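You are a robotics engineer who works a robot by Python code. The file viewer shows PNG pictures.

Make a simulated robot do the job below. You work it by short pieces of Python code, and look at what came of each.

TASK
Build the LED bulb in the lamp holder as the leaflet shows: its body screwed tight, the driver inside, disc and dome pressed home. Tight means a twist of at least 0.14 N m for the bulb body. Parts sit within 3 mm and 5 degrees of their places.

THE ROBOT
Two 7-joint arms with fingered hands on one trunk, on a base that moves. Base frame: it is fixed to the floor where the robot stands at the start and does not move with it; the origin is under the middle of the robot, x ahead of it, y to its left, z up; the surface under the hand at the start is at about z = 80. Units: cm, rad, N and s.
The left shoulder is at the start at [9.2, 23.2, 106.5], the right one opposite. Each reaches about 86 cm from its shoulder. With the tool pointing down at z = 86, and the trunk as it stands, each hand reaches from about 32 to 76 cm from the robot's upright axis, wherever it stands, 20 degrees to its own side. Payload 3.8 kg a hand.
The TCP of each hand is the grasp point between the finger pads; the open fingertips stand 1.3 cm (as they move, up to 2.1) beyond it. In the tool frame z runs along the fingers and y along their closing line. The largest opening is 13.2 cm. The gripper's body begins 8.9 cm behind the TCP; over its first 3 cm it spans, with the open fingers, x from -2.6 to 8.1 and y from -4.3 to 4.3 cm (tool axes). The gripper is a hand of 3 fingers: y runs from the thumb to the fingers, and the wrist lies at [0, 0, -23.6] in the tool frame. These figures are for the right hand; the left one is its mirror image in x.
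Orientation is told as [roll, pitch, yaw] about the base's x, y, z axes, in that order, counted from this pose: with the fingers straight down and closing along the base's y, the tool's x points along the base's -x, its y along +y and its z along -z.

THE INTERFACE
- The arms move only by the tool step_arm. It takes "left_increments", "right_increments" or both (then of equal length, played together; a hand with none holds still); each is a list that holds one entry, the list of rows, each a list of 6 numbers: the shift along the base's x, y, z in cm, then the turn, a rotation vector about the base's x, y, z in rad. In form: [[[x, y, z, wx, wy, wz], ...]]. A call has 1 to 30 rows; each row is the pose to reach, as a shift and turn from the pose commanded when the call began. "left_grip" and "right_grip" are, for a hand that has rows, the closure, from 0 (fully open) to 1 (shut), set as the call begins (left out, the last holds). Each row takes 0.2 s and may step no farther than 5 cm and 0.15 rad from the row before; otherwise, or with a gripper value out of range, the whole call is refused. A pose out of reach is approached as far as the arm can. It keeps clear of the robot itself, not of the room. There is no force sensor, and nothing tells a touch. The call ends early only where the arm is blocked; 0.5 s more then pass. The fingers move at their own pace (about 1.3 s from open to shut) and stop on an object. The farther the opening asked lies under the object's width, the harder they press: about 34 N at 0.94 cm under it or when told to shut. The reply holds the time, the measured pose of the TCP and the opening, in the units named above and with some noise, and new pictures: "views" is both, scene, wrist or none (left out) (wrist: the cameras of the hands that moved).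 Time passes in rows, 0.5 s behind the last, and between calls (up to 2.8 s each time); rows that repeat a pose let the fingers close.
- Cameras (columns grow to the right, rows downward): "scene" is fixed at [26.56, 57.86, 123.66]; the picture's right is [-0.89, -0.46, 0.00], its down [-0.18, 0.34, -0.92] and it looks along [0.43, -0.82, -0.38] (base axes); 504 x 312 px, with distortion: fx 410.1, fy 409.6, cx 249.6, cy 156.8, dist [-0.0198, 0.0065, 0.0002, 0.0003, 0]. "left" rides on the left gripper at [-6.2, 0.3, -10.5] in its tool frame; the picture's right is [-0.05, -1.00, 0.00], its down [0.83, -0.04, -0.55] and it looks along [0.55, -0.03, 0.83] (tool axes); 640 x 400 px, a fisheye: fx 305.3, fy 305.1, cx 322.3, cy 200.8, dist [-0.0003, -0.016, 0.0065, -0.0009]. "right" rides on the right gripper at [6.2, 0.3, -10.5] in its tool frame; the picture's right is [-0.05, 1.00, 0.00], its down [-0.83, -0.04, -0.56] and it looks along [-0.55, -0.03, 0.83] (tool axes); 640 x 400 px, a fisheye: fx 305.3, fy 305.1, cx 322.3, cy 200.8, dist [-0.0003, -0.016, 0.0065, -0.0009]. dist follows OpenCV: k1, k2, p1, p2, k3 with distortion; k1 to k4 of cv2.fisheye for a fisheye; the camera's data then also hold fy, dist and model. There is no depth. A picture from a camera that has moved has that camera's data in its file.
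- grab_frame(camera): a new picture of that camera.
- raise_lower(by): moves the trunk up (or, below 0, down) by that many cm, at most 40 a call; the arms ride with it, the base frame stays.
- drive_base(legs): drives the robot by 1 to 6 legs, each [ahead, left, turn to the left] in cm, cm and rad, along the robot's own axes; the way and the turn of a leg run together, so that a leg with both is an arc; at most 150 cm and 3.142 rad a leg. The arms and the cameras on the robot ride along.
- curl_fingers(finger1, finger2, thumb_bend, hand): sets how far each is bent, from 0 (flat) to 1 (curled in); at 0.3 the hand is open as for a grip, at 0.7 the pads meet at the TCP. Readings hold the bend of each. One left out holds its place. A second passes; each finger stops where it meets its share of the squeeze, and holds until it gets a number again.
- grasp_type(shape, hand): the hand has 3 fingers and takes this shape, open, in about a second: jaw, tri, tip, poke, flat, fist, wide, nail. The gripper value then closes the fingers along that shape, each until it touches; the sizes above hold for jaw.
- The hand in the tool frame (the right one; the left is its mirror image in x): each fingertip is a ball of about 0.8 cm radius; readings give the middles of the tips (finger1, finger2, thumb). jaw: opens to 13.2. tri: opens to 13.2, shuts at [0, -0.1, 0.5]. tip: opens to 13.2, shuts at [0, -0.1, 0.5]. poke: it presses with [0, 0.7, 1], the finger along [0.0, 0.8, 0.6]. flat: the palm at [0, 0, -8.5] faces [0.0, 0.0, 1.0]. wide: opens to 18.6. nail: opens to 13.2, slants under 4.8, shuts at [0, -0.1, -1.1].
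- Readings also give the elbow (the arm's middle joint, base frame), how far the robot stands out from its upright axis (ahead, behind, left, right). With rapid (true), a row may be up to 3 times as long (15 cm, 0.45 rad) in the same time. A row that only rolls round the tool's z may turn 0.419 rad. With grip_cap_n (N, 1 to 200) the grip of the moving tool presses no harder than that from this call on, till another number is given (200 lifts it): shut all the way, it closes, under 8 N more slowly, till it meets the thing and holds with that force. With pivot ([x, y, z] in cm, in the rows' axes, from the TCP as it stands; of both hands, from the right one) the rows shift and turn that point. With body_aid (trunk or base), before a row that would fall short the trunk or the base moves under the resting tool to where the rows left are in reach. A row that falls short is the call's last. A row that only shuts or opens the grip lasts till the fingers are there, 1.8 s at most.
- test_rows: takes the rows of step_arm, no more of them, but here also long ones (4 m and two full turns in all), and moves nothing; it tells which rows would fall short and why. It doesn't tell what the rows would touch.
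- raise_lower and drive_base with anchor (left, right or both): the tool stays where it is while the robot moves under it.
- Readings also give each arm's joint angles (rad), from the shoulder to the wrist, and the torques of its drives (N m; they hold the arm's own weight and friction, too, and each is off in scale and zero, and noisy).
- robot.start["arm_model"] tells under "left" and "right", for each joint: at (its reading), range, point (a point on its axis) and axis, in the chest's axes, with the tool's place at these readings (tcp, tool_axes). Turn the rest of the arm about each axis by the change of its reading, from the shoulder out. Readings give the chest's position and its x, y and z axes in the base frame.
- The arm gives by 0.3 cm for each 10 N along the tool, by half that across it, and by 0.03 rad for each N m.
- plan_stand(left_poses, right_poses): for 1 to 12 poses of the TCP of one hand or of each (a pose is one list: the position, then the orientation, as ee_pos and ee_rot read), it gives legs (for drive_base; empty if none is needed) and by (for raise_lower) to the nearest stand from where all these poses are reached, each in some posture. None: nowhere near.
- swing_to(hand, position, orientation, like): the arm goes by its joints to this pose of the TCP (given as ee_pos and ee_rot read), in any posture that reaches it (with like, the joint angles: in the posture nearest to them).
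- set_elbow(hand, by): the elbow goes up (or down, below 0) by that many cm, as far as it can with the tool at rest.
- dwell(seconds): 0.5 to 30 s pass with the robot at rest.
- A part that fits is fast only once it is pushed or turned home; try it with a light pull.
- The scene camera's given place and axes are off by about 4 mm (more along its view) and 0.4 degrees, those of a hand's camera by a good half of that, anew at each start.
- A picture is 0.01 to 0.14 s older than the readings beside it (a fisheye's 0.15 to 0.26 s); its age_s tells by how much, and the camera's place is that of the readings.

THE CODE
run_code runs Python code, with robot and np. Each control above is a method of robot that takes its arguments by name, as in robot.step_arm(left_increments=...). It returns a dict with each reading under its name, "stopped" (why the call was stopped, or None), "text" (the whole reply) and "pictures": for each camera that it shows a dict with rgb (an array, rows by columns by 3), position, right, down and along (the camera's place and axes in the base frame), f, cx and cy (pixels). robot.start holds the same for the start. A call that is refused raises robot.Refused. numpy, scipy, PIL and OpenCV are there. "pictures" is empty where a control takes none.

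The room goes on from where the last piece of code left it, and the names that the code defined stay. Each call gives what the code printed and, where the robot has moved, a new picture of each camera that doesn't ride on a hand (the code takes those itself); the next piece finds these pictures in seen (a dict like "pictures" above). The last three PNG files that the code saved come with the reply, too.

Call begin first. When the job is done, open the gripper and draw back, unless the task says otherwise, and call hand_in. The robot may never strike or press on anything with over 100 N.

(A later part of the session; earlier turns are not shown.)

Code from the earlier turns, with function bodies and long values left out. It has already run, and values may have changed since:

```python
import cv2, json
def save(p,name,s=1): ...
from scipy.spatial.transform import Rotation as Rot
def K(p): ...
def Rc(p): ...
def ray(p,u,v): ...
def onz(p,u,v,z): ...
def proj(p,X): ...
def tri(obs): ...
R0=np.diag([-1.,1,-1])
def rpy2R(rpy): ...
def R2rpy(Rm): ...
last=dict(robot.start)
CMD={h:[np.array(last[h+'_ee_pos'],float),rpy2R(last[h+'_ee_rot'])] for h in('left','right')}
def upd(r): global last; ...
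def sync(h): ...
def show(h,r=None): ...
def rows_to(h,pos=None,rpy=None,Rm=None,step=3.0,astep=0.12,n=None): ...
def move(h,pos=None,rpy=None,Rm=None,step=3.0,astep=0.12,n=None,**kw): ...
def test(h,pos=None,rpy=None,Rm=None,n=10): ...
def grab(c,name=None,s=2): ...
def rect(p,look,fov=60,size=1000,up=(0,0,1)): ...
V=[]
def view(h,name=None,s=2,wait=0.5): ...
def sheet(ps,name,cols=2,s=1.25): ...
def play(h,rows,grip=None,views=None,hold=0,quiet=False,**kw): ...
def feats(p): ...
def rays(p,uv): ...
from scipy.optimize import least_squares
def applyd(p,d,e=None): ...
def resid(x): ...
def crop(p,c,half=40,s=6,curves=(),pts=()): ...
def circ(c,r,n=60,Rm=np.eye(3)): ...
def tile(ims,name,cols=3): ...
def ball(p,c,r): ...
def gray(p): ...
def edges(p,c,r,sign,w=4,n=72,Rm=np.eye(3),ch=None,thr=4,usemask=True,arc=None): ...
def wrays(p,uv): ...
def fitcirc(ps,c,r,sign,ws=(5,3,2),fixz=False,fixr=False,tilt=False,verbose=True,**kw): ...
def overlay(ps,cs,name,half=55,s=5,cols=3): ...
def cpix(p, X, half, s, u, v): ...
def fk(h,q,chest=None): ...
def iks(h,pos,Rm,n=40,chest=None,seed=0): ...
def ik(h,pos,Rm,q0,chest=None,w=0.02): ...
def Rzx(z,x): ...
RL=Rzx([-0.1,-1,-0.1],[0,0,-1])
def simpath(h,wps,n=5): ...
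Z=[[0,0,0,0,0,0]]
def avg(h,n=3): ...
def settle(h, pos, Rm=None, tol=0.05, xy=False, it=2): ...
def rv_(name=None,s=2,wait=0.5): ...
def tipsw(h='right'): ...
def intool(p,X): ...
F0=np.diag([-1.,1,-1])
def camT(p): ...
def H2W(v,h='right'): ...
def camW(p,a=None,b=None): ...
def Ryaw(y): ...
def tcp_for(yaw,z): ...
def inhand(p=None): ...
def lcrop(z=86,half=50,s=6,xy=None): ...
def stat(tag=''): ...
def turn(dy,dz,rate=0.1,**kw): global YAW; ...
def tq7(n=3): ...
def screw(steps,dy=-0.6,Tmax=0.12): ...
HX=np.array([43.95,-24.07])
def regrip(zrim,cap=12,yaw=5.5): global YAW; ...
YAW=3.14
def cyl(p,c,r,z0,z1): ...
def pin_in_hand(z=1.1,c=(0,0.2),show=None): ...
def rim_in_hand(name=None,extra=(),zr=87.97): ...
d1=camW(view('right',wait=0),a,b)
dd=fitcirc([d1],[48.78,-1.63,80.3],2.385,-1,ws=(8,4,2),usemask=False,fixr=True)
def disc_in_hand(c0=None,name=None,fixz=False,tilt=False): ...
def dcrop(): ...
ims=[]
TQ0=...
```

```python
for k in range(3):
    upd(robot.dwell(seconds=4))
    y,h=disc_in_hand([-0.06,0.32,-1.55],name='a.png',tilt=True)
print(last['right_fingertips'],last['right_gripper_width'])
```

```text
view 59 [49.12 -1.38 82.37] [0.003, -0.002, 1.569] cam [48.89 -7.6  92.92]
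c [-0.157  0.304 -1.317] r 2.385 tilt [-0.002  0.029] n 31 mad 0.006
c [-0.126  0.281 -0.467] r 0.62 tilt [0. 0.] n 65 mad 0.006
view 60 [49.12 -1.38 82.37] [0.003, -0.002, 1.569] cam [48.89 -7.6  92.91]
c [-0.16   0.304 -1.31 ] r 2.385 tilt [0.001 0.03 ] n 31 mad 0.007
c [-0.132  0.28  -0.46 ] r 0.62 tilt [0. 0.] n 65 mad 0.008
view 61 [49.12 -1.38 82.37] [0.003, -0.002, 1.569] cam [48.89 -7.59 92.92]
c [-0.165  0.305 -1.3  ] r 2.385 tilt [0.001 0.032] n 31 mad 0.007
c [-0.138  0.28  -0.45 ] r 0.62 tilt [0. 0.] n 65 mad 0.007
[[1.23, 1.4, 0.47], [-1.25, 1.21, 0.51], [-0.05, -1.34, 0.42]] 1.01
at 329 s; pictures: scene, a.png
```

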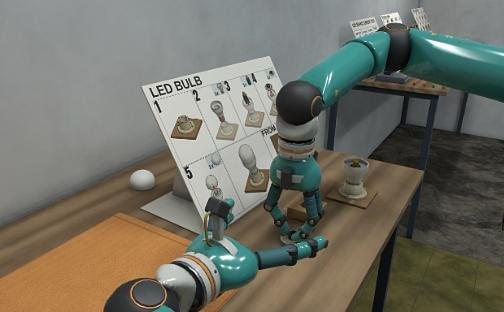

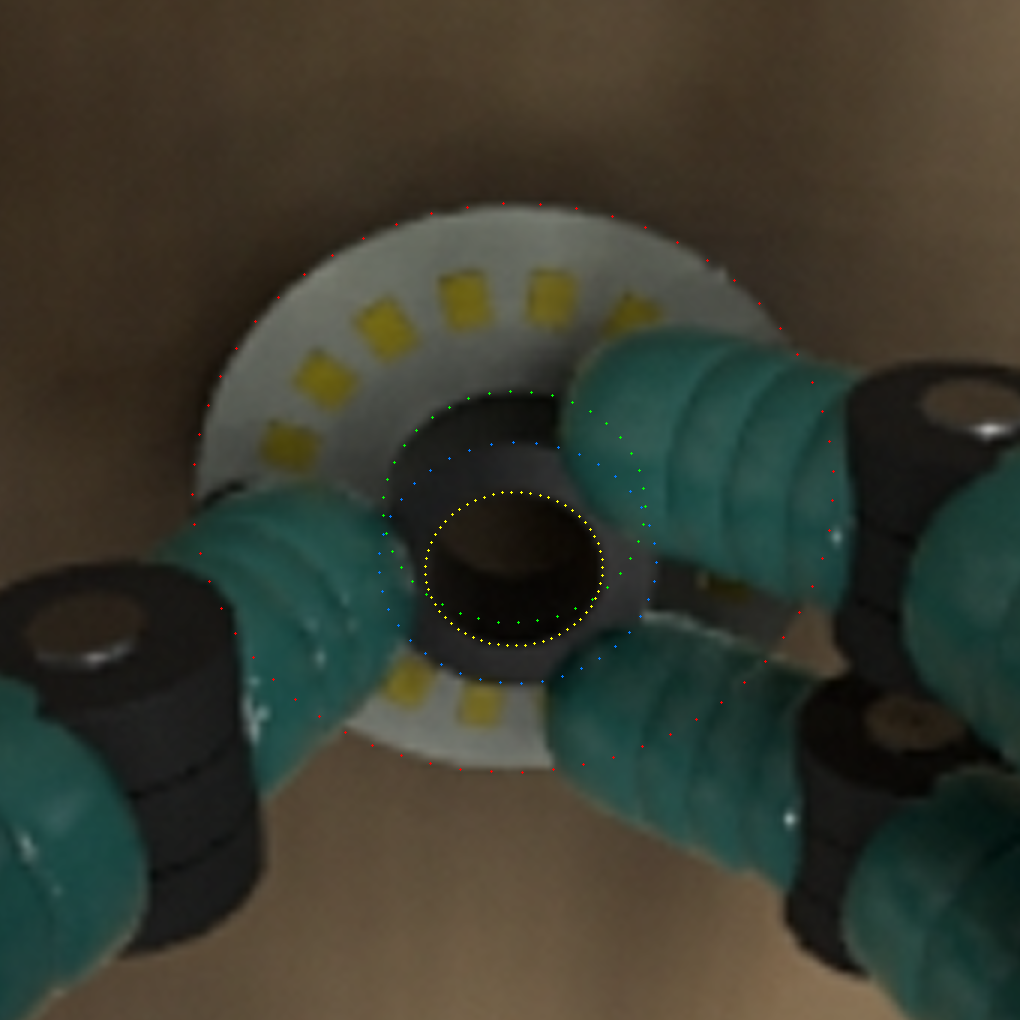

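```python
move('right',CMD['right'][0]+[0,0,10],step=1.2)
RD=Rot.from_euler('x',0.022).as_matrix()@Ryaw(1.57)
move('right',[44.45,-24.1,92.5],Rm=RD,step=1.8)
move('left',[47,-4,92],Rm=RL,step=2.5)
move('right',[44.42,-24.1,91],Rm=RD,step=0.6)
y,h=disc_in_hand([-0.11,0.31,-1.43],name='a.png',fixz=True)
PLH=view('left',wait=0)
def lcrop(z=86,half=50,s=6,xy=None):
    pl=grab('left'); return crop(pl,proj(PLH,np.r_[HX if xy is None else xy,z])[0],half,s)
tile([lcrop(89,55,8)],'b.png',1)
```

```text
right t 330.9 pos [49.25, -1.4, 92.59] rot [0.003, -0.002, 1.569] w 1.01 stopped None | cmd [49.22 -1.44 92.45] [0.   0.   1.57]
right t 334.0 pos [44.3, -23.82, 92.29] rot [0.004, -0.014, 1.569] w 1.01 stopped None | cmd [ 44.45 -24.1   92.5 ] [ 0.    -0.022  1.57 ]
left t 335.8 pos [46.93, -3.96, 91.81] rot [0.02, -1.471, -1.694] w 13.2 stopped None | cmd [47. -4. 92.] [-0.    -1.472 -1.67 ]
right t 336.8 pos [44.46, -24.08, 90.86] rot [0.0, -0.021, 1.571] w 0.97 stopped None | cmd [ 44.42 -24.1   91.  ] [ 0.    -0.022  1.57 ]
view 62 [ 44.45 -24.07  90.86] [0.0, -0.021, 1.571] cam [ 44.15 -30.45 101.24]
c [-0.141  0.305 -1.43 ] r 2.385 tilt [0. 0.] n 31 mad 0.017
c [-0.078  0.292 -0.58 ] r 0.62 tilt [0. 0.] n 64 mad 0.006
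view 63 [46.96 -3.86 91.71] [0.019, -1.473, -1.689] cam [48.33  5.82 98.93]
at 337 s; pictures: scene, a.png, b.png
```

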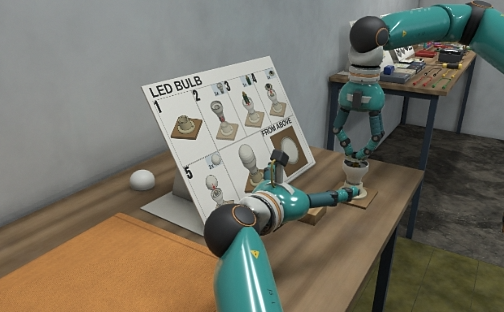

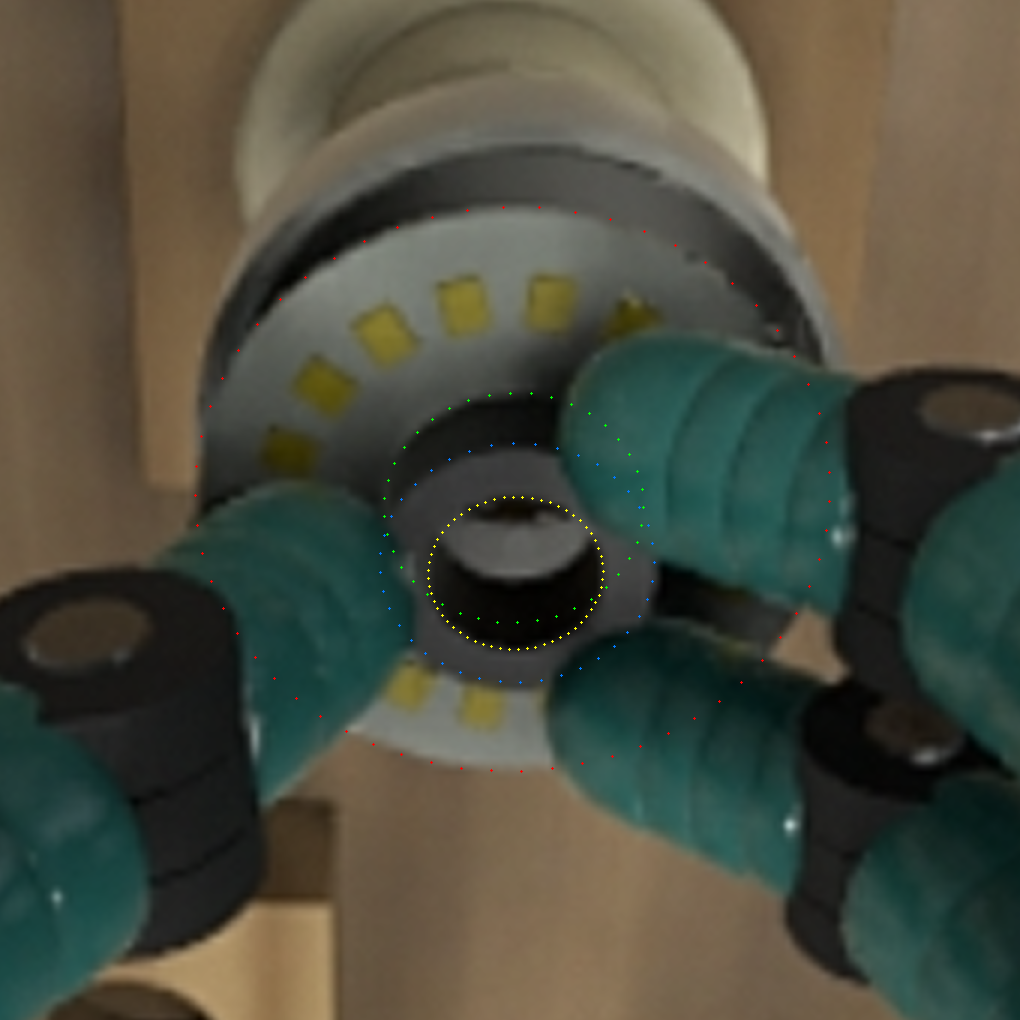

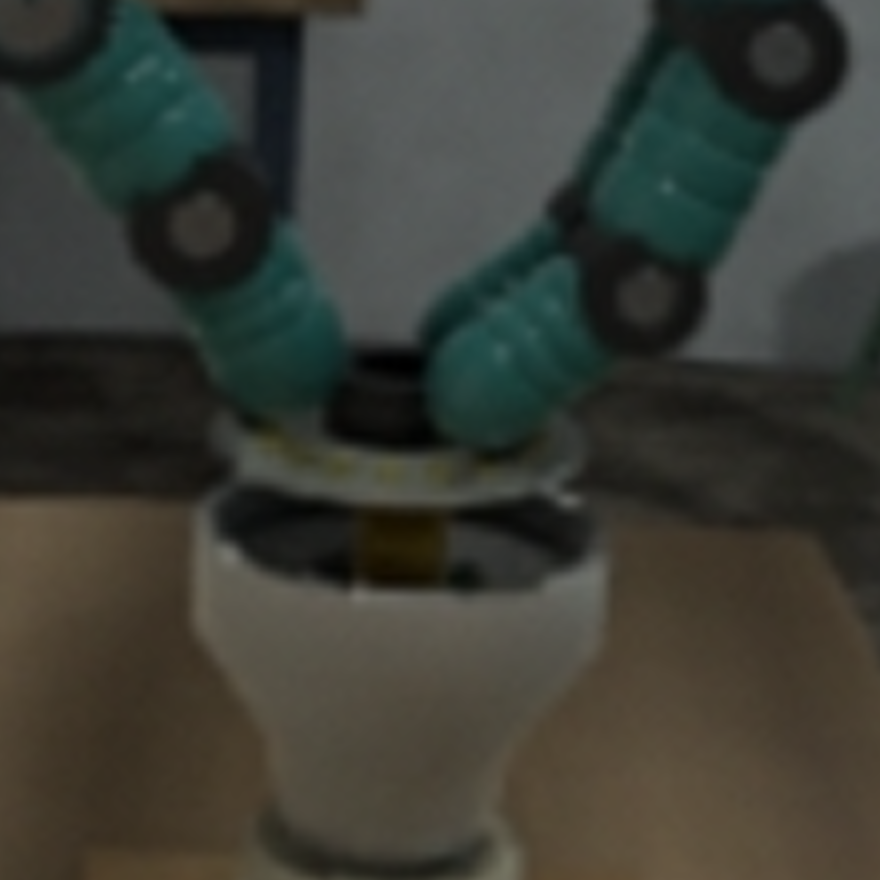

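```python
DIH=np.array([-0.12,0.305,-1.45])
def offs(inh,name=None,zr=87.97,r_in=2.385,lim=-1.3):
    p=view('right'); c=camW(p); xt=p['eeR'][:,0]
    c0=np.array([44.0,-24.08,zr])
    y=fitcirc([c],c0,2.69,-1,ws=(5,3,2),usemask=False,fixr=True,fixz=True,arc=lambda X:(X-c0)@xt>-lim,verbose=False)
    yi=fitcirc([c],y[:3],2.47,1,ws=(2,2),usemask=False,fixr=True,fixz=True,arc=lambda X:(X-c0)@xt>-lim,verbose=False)
    f=fitcirc([c],[44.0,-24.08,81.16],3.038,-1,ws=(5,3,2),usemask=False,fixr=True,fixz=True,arc=lambda X:(X-c0)@xt>0.8,verbose=False)
    D=p['ee']+p['eeR']@F0@inh
    print('rim',y[:2],'inner',yi[:2],'flange',f[:2],'part',D,'rim-part',y[:2]-D[:2])
    if name: tile([crop(c,proj(c,y[:3])[0],100,5,[proj(c,circ(y[:3],2.69)),proj(c,circ(D,r_in)),proj(c,circ(f[:3],3.038)),proj(c,circ(yi[:3],2.47))])],name,1)
    return y[:2]-D[:2]
e=offs(DIH)
move('right',CMD['right'][0]+np.r_[e,-0.75],n=3)
e=offs(DIH,'a.png'); tile([lcrop(89,55,8)],'b.png',1)
```

```text
view 64 [ 44.46 -24.08  90.87] [0.0, -0.021, 1.571] cam [ 44.15 -30.45 101.25]
rim [ 43.912 -24.033] inner [ 43.994 -24.107] flange [ 44.016 -24.129] part [ 44.155 -24.17   89.418] rim-part [-0.243  0.136]
right t 338.8 pos [44.24, -23.84, 90.12] rot [0.0, -0.021, 1.571] w 0.97 stopped None | cmd [ 44.18 -23.96  90.25] [ 0.    -0.022  1.57 ]
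view 65 [ 44.23 -23.84  90.12] [0.0, -0.021, 1.571] cam [ 43.82 -30.3  100.52]
rim [ 44.12  -24.066] inner [ 44.049 -24.111] flange [ 44.078 -24.126] part [ 43.925 -23.93   88.668] rim-part [ 0.195 -0.136]
at 339 s; pictures: scene, a.png, b.png
```

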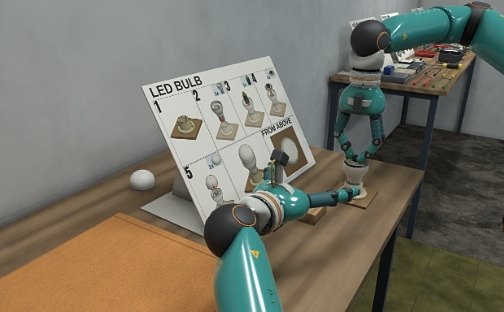

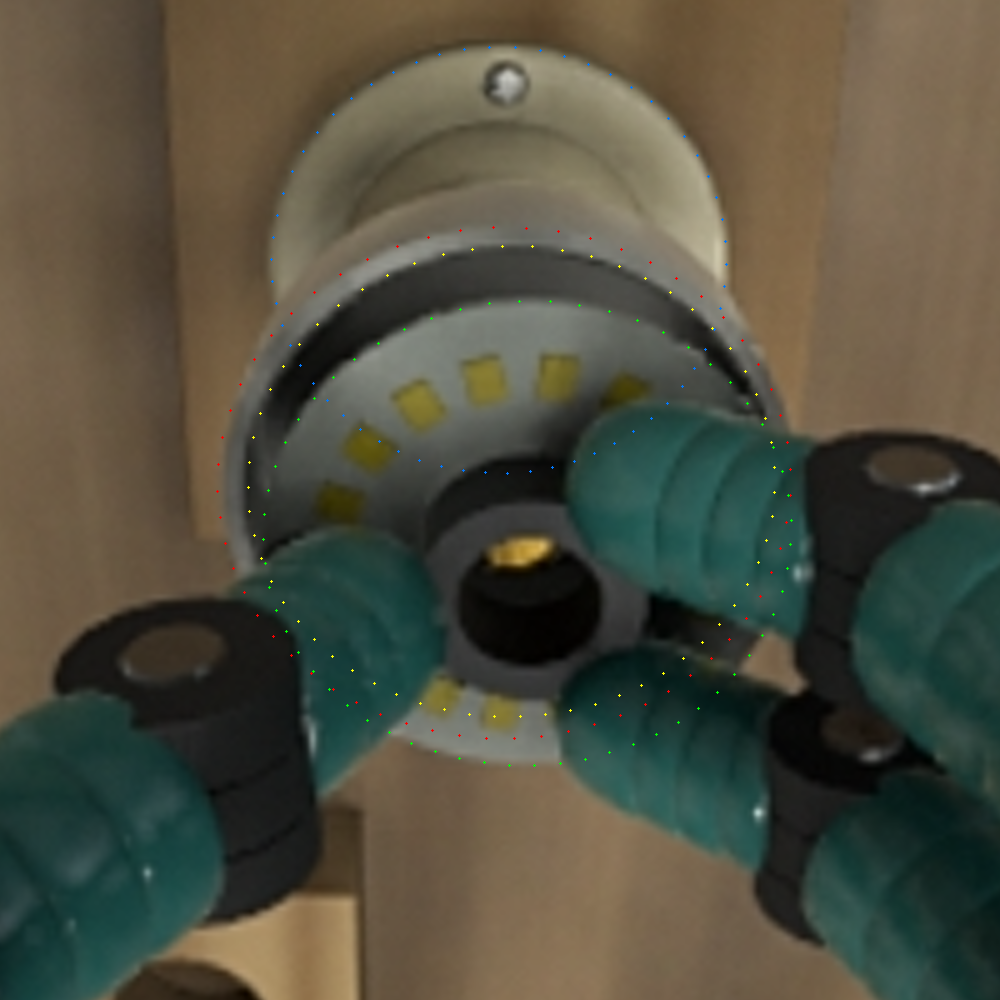

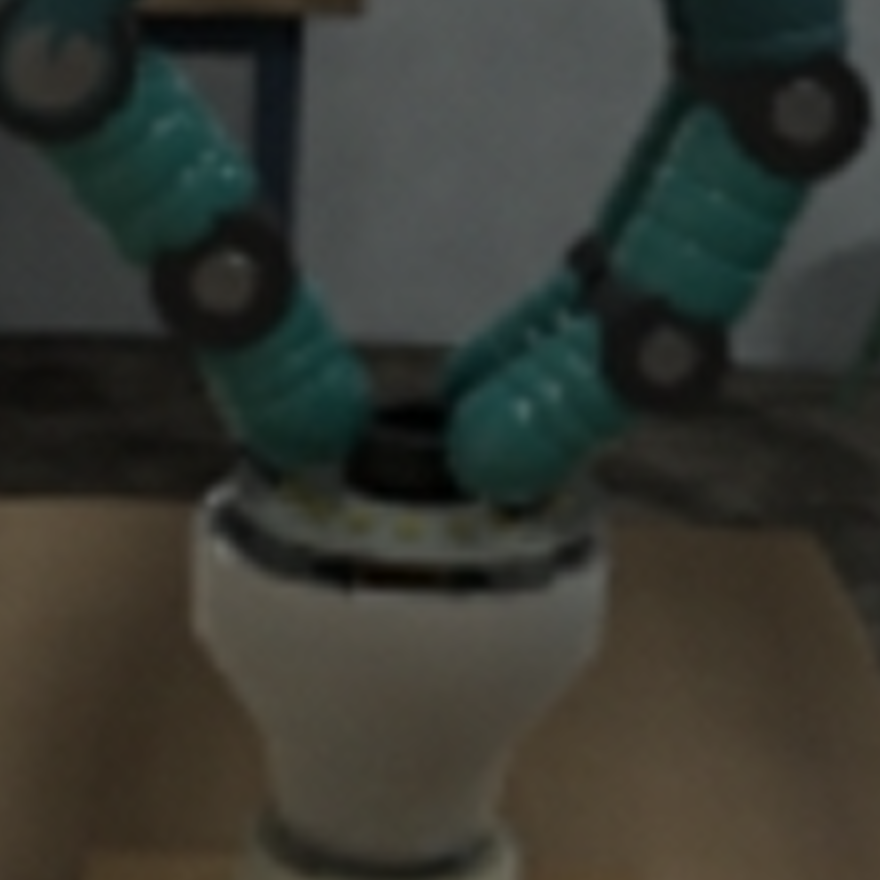

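```python
def offs(inh,name=None,zr=87.97,r_in=2.385,lim=-1.0):
    p=view('right'); c=camW(p); xt=p['eeR'][:,0]
    c0=np.array([44.03,-24.11,zr])
    yi=fitcirc([c],c0,2.47,1,ws=(3,2,2),usemask=False,fixr=True,fixz=True,arc=lambda X:(X-c0)@xt>-lim,verbose=False)
    f=fitcirc([c],[44.0,-24.08,81.16],3.038,-1,ws=(5,3,2),usemask=False,fixr=True,fixz=True,arc=lambda X:(X-c0)@xt>0.8,verbose=False)
    D=p['ee']+p['eeR']@F0@inh
    print('inner',yi[:2],'flange',f[:2],'part',D,'rim-part',yi[:2]-D[:2],'flange-part',f[:2]-D[:2])
    if name: tile([crop(c,proj(c,yi[:3])[0],100,5,[proj(c,circ(yi[:3],2.47)),proj(c,circ(D,r_in)),proj(c,circ(f[:3],3.038))])],name,1)
    return 0.6*yi[:2]+0.4*f[:2]-D[:2]
e=np.array([0.125,-0.18])
for k in range(4):
    move('right',CMD['right'][0]+np.r_[e*0.8,0],n=2,quiet=True)
    e=offs(DIH,'a.png')
    if np.abs(e).max()<0.045: break
tile([lcrop(89,55,8)],'b.png',1); stat()
```

```text
view 66 [ 44.18 -23.96  90.18] [0.0, -0.021, 1.571] cam [ 43.9  -30.41 100.35]
inner [ 43.924 -24.08 ] flange [ 43.942 -24.108] part [ 43.875 -24.05   88.728] rim-part [ 0.049 -0.031] flange-part [ 0.067 -0.058]
view 67 [ 44.27 -24.07  90.18] [0.0, -0.021, 1.571] cam [ 43.92 -30.51 100.51]
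inner [ 43.952 -24.059] flange [ 43.965 -24.088] part [ 43.965 -24.16   88.728] rim-part [-0.013  0.101] flange-part [-0.     0.071]
view 68 [ 44.27 -23.99  90.2 ] [0.0, -0.021, 1.571] cam [ 43.88 -30.36 100.47]
inner [ 43.997 -24.068] flange [ 44.011 -24.096] part [ 43.965 -24.08   88.748] rim-part [0.032 0.011] flange-part [ 0.046 -0.016]
 cmd [ 44.32 -24.07  90.25] pos [44.27, -23.99, 90.2] rot [0.0, -0.021, 1.571] w 0.99 tq [11.15, 1.48, 5.4, -1.26, 0.01, -0.05, -0.05]
at 343 s; pictures: scene, a.png, b.png
```

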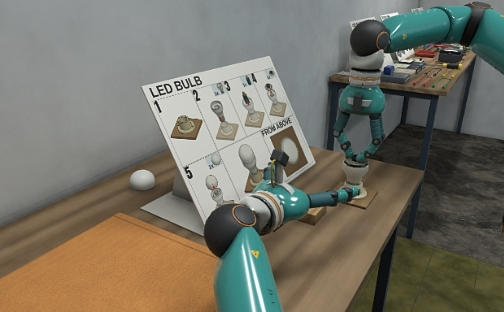

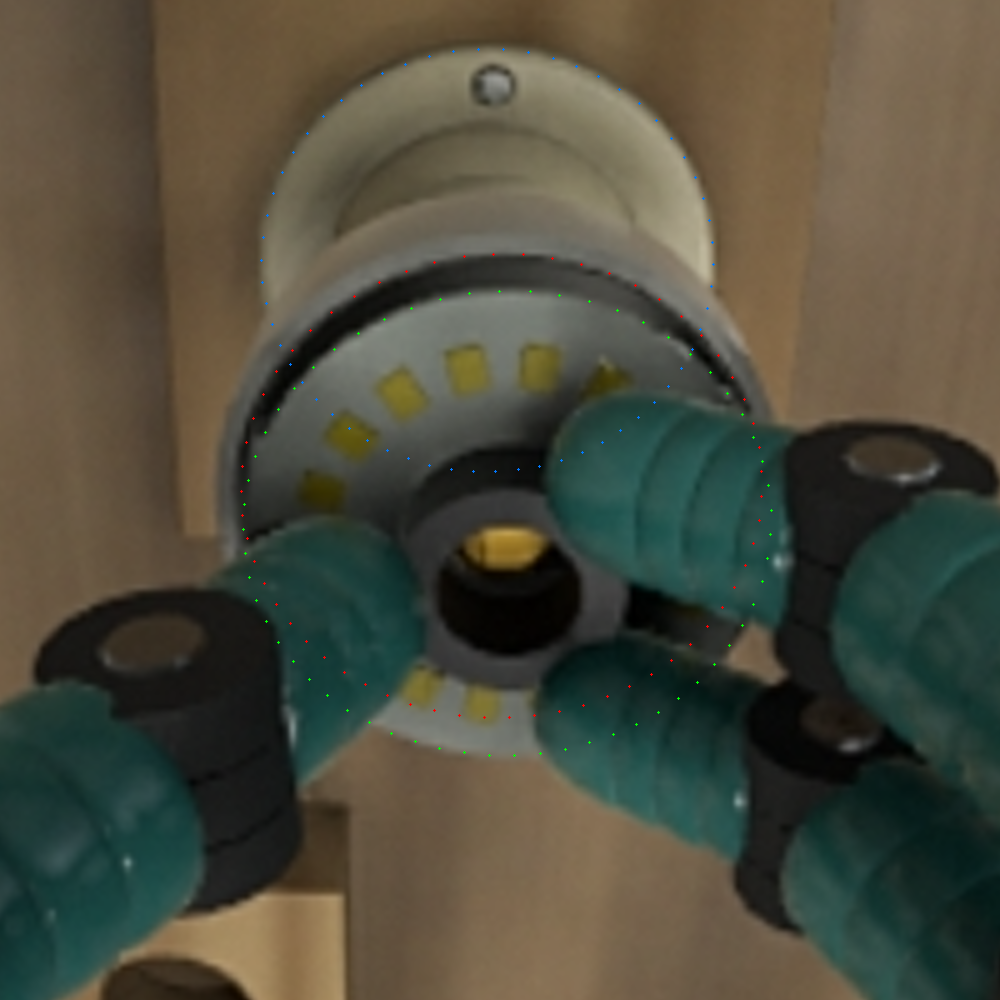

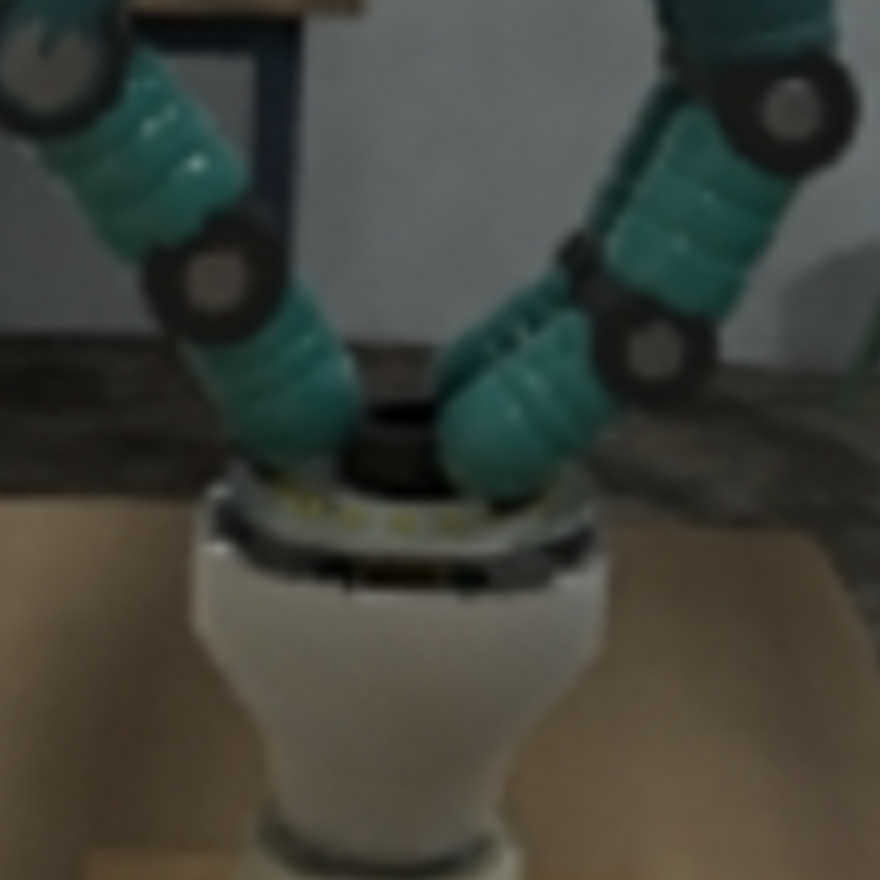

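```python
ims=[];ims2=[]
move('right',CMD['right'][0]+[0.03,0,0],quiet=True)
for k in range(6):
    move('right',CMD['right'][0]+[0,0,-0.25],n=2,quiet=True)
    e=offs(DIH); stat(); t=camT(V[-1])
    h=fitcirc([t],[-0.078,0.292,-0.58],0.62,1,ws=(3,2),usemask=False,fixr=True,fixz=True,thr=1.5)
    ims.append(lcrop(88.5,40,6)); ims2.append(crop(t,proj(t,[0,0.3,-1.5])[0],90,3))
    if last['right_joint torques'][0]<9.6 or last['right_ee_pos'][2]-CMD['right'][0][2]>0.2: break
tile(ims,'a.png',3); tile(ims2,'b.png',3)
```

```text
view 69 [ 44.22 -24.04  89.9 ] [0.0, -0.021, 1.571] cam [ 43.92 -30.47 100.27]
inner [ 43.937 -24.14 ] flange [ 43.957 -24.154] part [ 43.915 -24.13   88.448] rim-part [ 0.022 -0.01 ] flange-part [ 0.042 -0.025]
 cmd [ 44.35 -24.07  90.  ] pos [44.22, -24.04, 89.9] rot [0.0, -0.021, 1.571] w 0.99 tq [10.97, 1.47, 5.52, -0.96, 0.05, -0.03, -0.06]
c [-0.062  0.284 -0.58 ] r 0.62 tilt [0. 0.] n 69 mad 0.009
view 70 [ 44.19 -23.93  89.79] [0.0, -0.021, 1.571] cam [ 43.93 -30.54 100.13]
inner [ 43.893 -23.974] flange [ 43.928 -24.021] part [ 43.885 -24.02   88.338] rim-part [0.008 0.045] flange-part [ 0.043 -0.001]
 cmd [ 44.35 -24.07  89.75] pos [44.19, -23.93, 89.79] rot [0.0, -0.021, 1.571] w 0.99 tq [11.35, 1.77, 5.62, -0.93, 0.05, -0.05, -0.05]
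c [-0.081  0.284 -0.58 ] r 0.62 tilt [0. 0.] n 53 mad 0.006
view 71 [ 44.37 -24.01  89.52] [0.0, -0.021, 1.571] cam [ 43.87 -30.51  99.9 ]
inner [ 44.041 -24.119] flange [ 44.047 -24.138] part [ 44.065 -24.1    88.068] rim-part [-0.024 -0.019] flange-part [-0.018 -0.039]
 cmd [ 44.35 -24.07  89.5 ] pos [44.37, -24.01, 89.52] rot [0.0, -0.021, 1.571] w 0.99 tq [11.16, 2.19, 5.5, -1.05, 0.01, -0.02, -0.01]
c [-0.082  0.285 -0.58 ] r 0.62 tilt [0. 0.] n 53 mad 0.006
view 72 [ 44.26 -24.04  89.14] [0.0, -0.021, 1.571] cam [ 44.   -30.39  99.51]
inner [ 44.008 -24.183] flange [ 44.029 -24.191] part [ 43.955 -24.13   87.688] rim-part [ 0.053 -0.053] flange-part [ 0.074 -0.062]
 cmd [ 44.35 -24.07  89.25] pos [44.26, -24.04, 89.14] rot [0.0, -0.021, 1.571] w 0.96 tq [11.0, 1.32, 5.22, -0.56, 0.37, -0.06, 0.0]
c [-0.11   0.259 -0.58 ] r 0.62 tilt [0. 0.] n 72 mad 0.015
view 73 [ 44.2  -23.96  88.92] [0.0, -0.021, 1.571] cam [ 43.93 -30.53  99.24]
inner [ 43.968 -24.096] flange [ 43.976 -24.12 ] part [ 43.895 -24.05   87.468] rim-part [ 0.073 -0.047] flange-part [ 0.081 -0.071]
 cmd [ 44.35 -24.07  89.  ] pos [44.2, -23.96, 88.92] rot [0.0, -0.021, 1.571] w 0.96 tq [10.77, 1.6, 5.18, -1.05, 0.02, -0.03, -0.04]
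c [-0.067  0.276 -0.58 ] r 0.62 tilt [0. 0.] n 72 mad 0.009
view 74 [ 44.22 -24.01  88.89] [-0.006, -0.02, 1.569] cam [ 43.93 -30.41  99.43]
inner [ 43.966 -24.096] flange [ 43.981 -24.129] part [ 43.924 -24.1    87.436] rim-part [0.043 0.005] flange-part [ 0.058 -0.028]
 cmd [ 44.35 -24.07  88.75] pos [44.22, -24.01, 88.89] rot [-0.006, -0.02, 1.569] w 0.97 tq [8.98, 1.2, 3.97, -0.07, 0.6, -0.01, -0.01]
c [-0.044  0.27  -0.58 ] r 0.62 tilt [0. 0.] n 71 mad 0.016
at 350 s; pictures: scene, a.png, b.png
```

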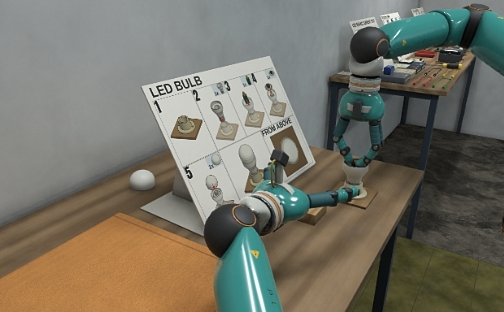

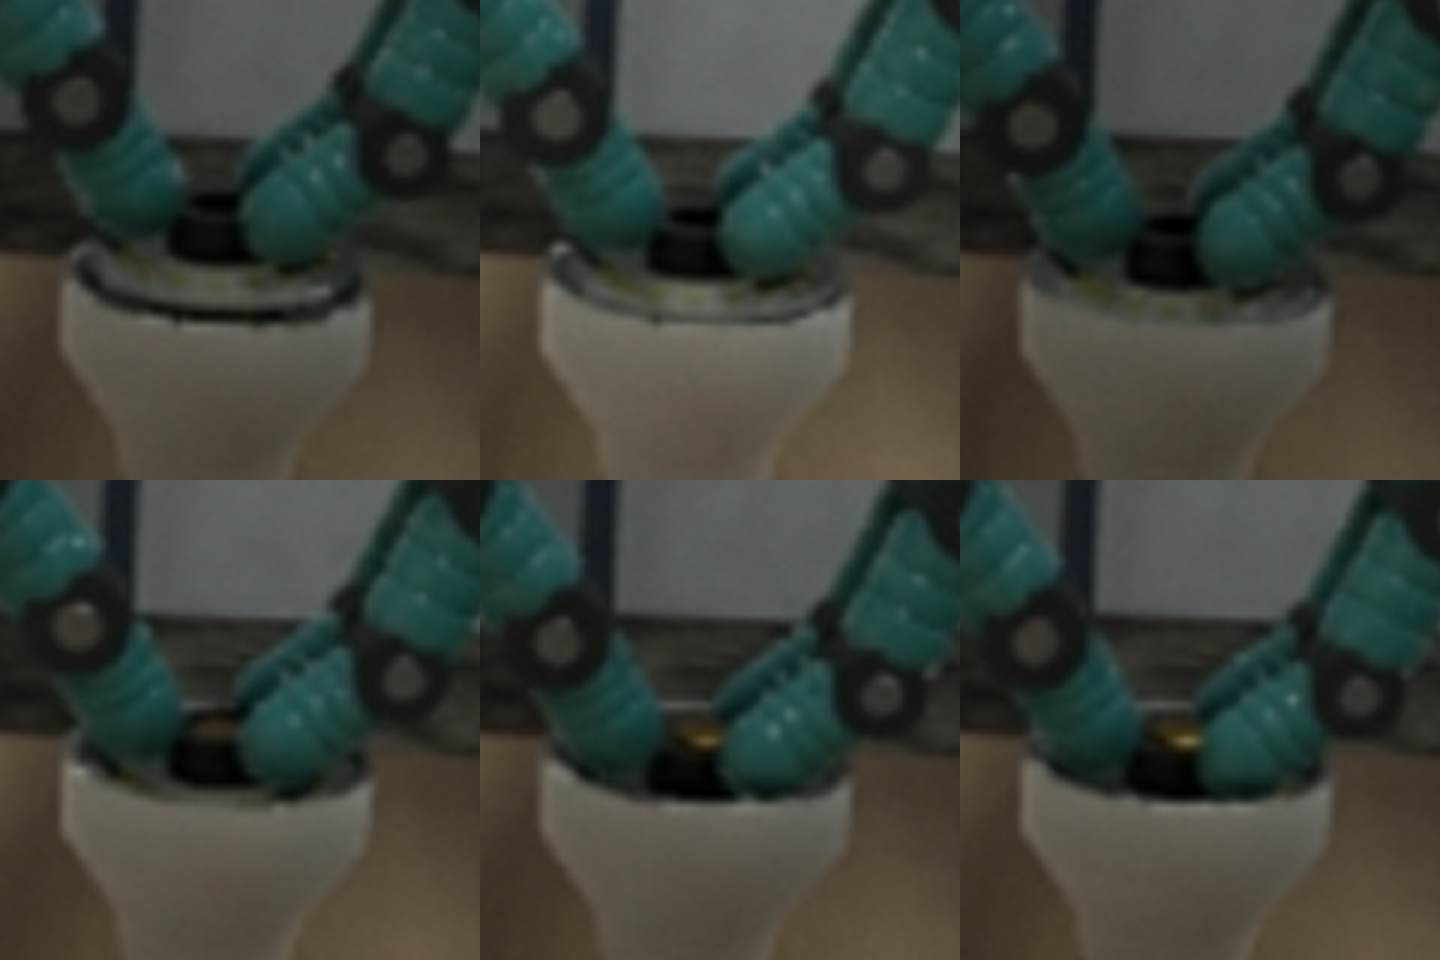

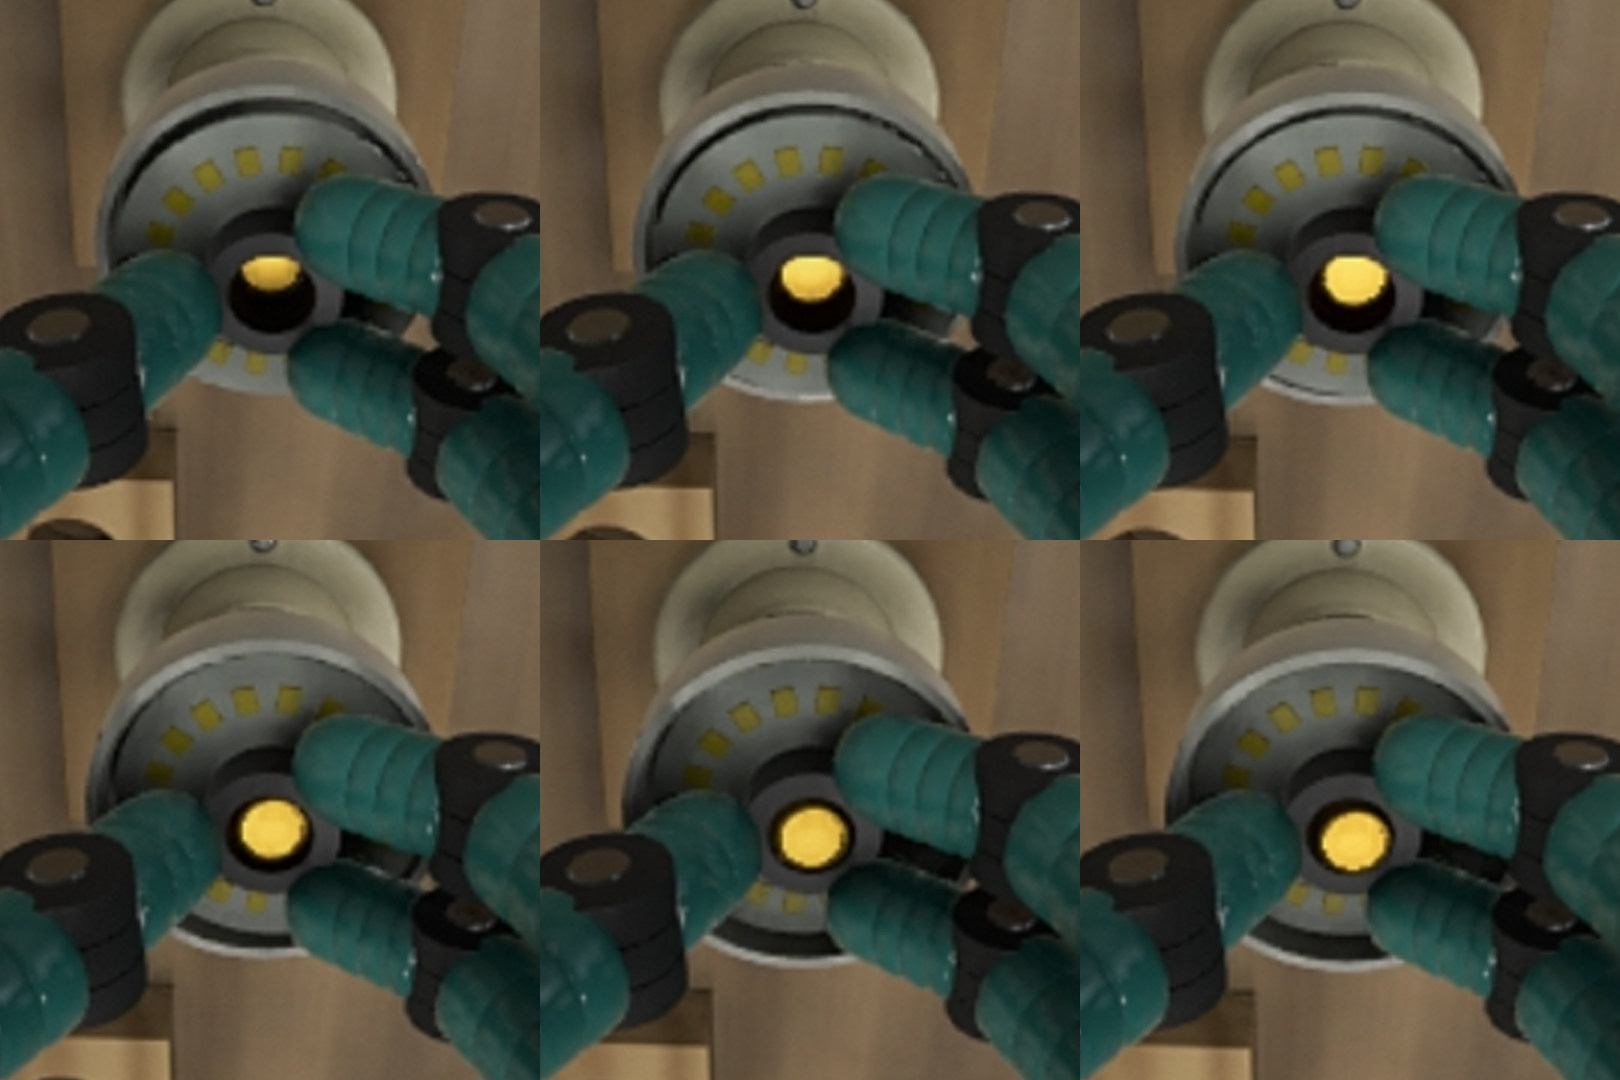

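```python
move('right',CMD['right'][0]+[0,0,0.28],n=2,quiet=True); stat()
play('right',Z,grip=0.885,hold=3); print(last['right_fingertips'])
t=camT(view('right')); im0=crop(t,proj(t,[0,0.3,-1.5])[0],90,4)
move('right',CMD['right'][0]+[0,0,0.8],n=3)
t=camT(view('right')); im1=crop(t,proj(t,[0,0.3,-2.3])[0],90,4)
tile([im0,im1,lcrop(88.5,40,9)],'a.png',3)
```

```text
cmd [ 44.35 -24.07  89.03] pos [44.27, -24.03, 88.86] rot [-0.002, -0.02, 1.569] w 0.97 tq [9.98, 1.2, 5.15, -0.85, 0.14, -0.03, -0.07]
right t 352.1 pos [44.26, -24.03, 88.88] rot [-0.002, -0.02, 1.569] w 1.5 stopped None | cmd [ 44.35 -24.07  89.03] [ 0.    -0.022  1.57 ]
[[1.21, 1.63, 0.42], [-1.17, 1.38, 0.51], [-0.03, -1.5, 0.4]]
view 75 [ 44.26 -24.03  88.87] [-0.002, -0.02, 1.569] cam [ 43.88 -30.53  99.27]
right t 353.7 pos [44.22, -24.03, 89.9] rot [0.0, -0.021, 1.569] w 1.44 stopped None | cmd [ 44.35 -24.07  89.83] [ 0.    -0.022  1.57 ]
view 76 [ 44.22 -24.02  89.91] [0.0, -0.021, 1.569] cam [ 43.87 -30.39 100.21]
at 354 s; pictures: scene
```

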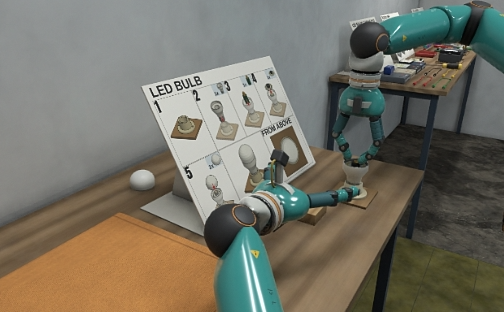

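```python
tile([im0,im1],'c.png',2)
move('right',CMD['right'][0]+[0,0,1.5],n=3)
move('right',[44.1,-24.1,92],Rm=Ryaw(1.57),grip=0.5,hold=3)
def cupview(name=None):
    a,b=avg('right',2); c=camW(view('right',wait=0),a,b)
    r0=fitcirc([c],[44.0,-24.1,87.95],2.69,-1,ws=(4,2,2),usemask=False,fixr=True)
    if name: tile([crop(c,proj(c,r0[:3])[0],70,7)],name,1)
    return c,r0
cA,rA=cupview('a.png'); LA=grab('left'); tile([crop(LA,proj(PLH,np.r_[HX,88])[0],35,12)],'b.png',1)
```

```text
right t 355.3 pos [44.2, -24.05, 91.36] rot [0.0, -0.021, 1.569] w 1.51 stopped None | cmd [ 44.35 -24.07  91.33] [ 0.    -0.022  1.57 ]
right t 356.2 pos [44.09, -24.07, 91.86] rot [-0.001, -0.003, 1.567] w 6.54 stopped None | cmd [ 44.1 -24.1  92. ] [0.   0.   1.57]
view 77 [ 44.09 -24.07  91.85] [-0.001, -0.003, 1.567] cam [ 43.88 -30.21 102.41]
c [ 44.019 -24.068  87.885] r 2.69 tilt [0. 0.] n 72 mad 0.005
at 357 s; pictures: scene, c.png, a.png, b.png
```

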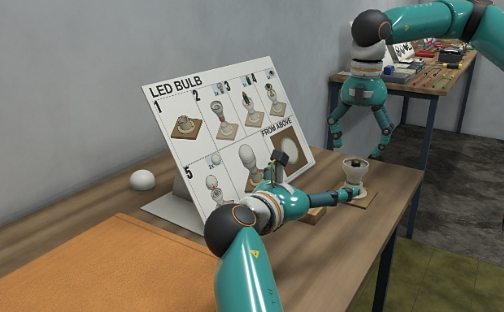

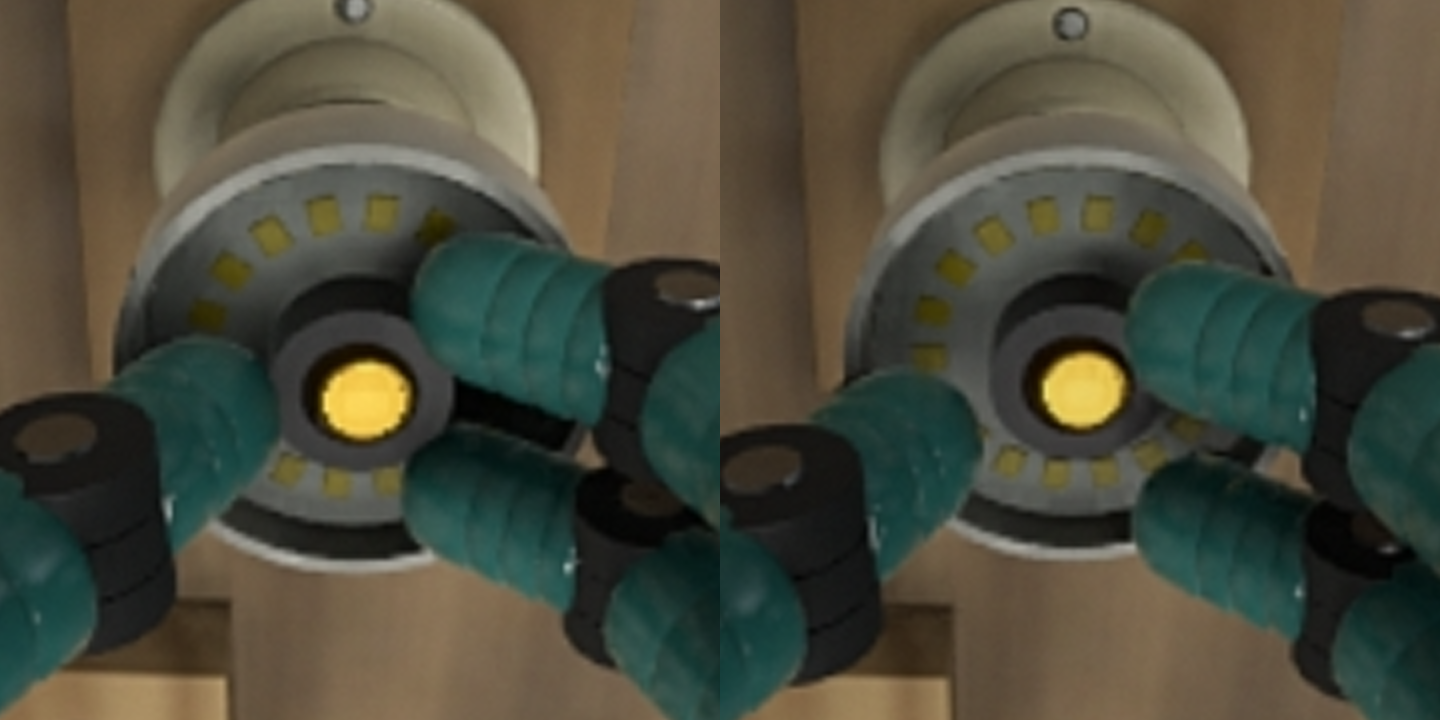

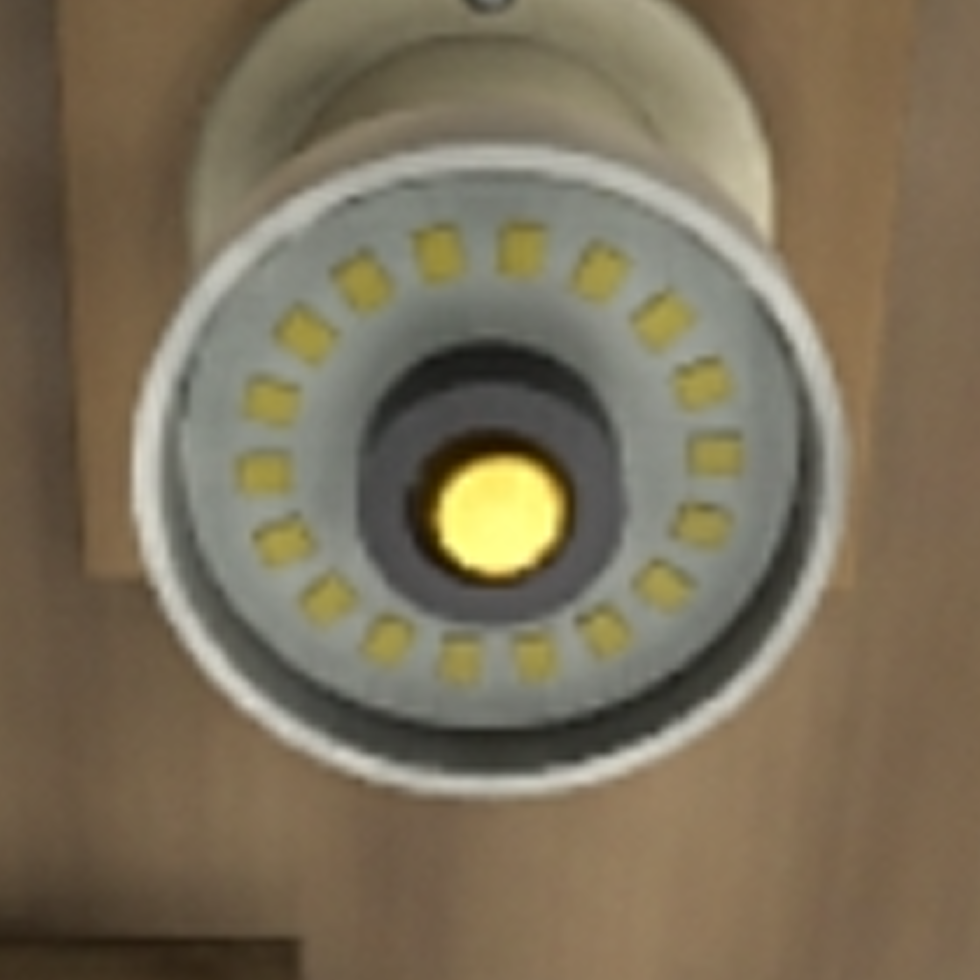

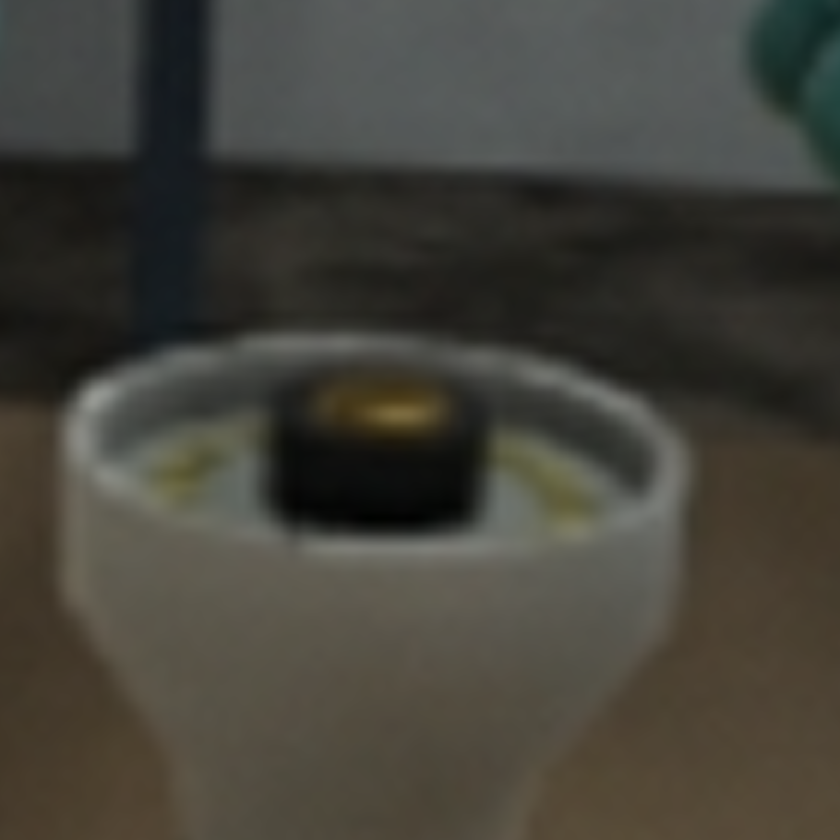

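```python
def leds(p,c):
    im=p['rgb'].astype(float); yel=(im[...,0]+im[...,1])/2-im[...,2]
    yel=cv2.resize(yel.astype(np.float32),None,fx=4,fy=4,interpolation=cv2.INTER_CUBIC)
    m=np.zeros(yel.shape,np.uint8)
    for r,v in[(2.1,1),(1.25,0)]: cv2.fillPoly(m,[np.round((proj(p,circ(c,r))+0.5)*4-0.5).astype(np.int32)],v)
    th=(np.percentile(yel[m>0],95)+np.percentile(yel[m>0],20))/2
    n,lab,st,cen=cv2.connectedComponentsWithStats(((yel>th)&(m>0)).astype(np.uint8))
    ok=[i for i in range(1,n) if st[i,4]>0.5*np.median(st[1:,4])]
    return (cen[ok]+0.5)/4-0.5
def ledfit(p,c,r=None,z=None):
    D=wrays(p,leds(p,c))
    def res(x):
        zz=x[2] if z is None else z; rr=x[2] if z is not None else r
        X=p['position']+D*((zz-p['position'][2])/D[:,2])[:,None]
        return np.linalg.norm(X[:,:2]-x[:2],axis=1)-rr
    s=least_squares(res,[c[0],c[1],c[2] if z is None else 1.7],loss='cauchy',f_scale=0.03); return s.x,len(D)
x,n=ledfit(d1,dd[:3],z=dd[2]); RLED=x[2]; print('led ring',x,n)
def depth(yaws=(1.57,4.71),name='a.png'):
    out=[];ims=[]
    for yaw in yaws:
        global YAW
        cur=np.arctan2(*(CMD['right'][1]@R0.T)[[1,0],0])%(2*np.pi)
        while abs(yaw-cur)>0.02:
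            cur=cur+np.clip(yaw-cur,-2,2); move('right',[44.1,-24.1,92],Rm=Ryaw(cur),astep=0.14,quiet=True)
        c,r0=cupview()
        x,n=ledfit(c,r0[:3]-[0,0,0.6],r=RLED)
        # depth from parallax, assuming the disc is on the axis
        xt=c['eeR'][:,0]; v=r0[:3]-c['position']; x2,_=ledfit(c,r0[:3]-[0,0,0.6],z=r0[2]); sh=(x2[:2]-r0[:2])@xt[:2]
        dep=-v[2]*sh/(np.hypot(v[0],v[1])-sh)
        pin=fitcirc([c],r0[:3]+[0,0,0.25],0.46,-1,ws=(4,2),usemask=False,fixz=True,ch=[1,.5,-1],verbose=False)
        col=fitcirc([c],r0[:3]+[0,0,0.25],0.97,1,ws=(3,2),usemask=False,fixz=True,fixr=True,verbose=False,arc=lambda X:(X-r0[:3])@xt<0.1)
        print('yaw',yaw,'led-rim',(x-r0[:3]).round(3),n,'parallax depth',round(dep,3),'pin',(pin[:2]-r0[:2]).round(3),'collar',(col[:2]-r0[:2]).round(3))
        out.append(dep); ims.append(crop(c,proj(c,r0[:3])[0],60,6))
    print('mean depth',np.mean(out)); tile(ims,name,len(ims)); return np.mean(out)
dep0=depth()
```

```text
led ring [48.789 -1.468  1.747] 18
view 78 [ 44.09 -24.07  91.85] [-0.001, -0.003, 1.567] cam [ 43.88 -30.2  102.41]
c [ 44.013 -24.069  87.883] r 2.69 tilt [0. 0.] n 72 mad 0.005
yaw 1.57 led-rim [-0.003  0.017 -0.567] 18 parallax depth 0.527 pin [-0.061  0.088] collar [-0.001  0.047]
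view 79 [ 44.02 -24.14  91.88] [0.002, 0.002, -1.571] cam [ 44.38 -17.87 102.42]
c [ 43.969 -24.114  87.973] r 2.69 tilt [0. 0.] n 72 mad 0.005
yaw 4.71 led-rim [-0.002 -0.024 -0.599] 18 parallax depth 0.541 pin [-0.032 -0.046] collar [-0.005 -0.041]
mean depth 0.534254349314915
at 365 s; pictures: scene, a.png
```

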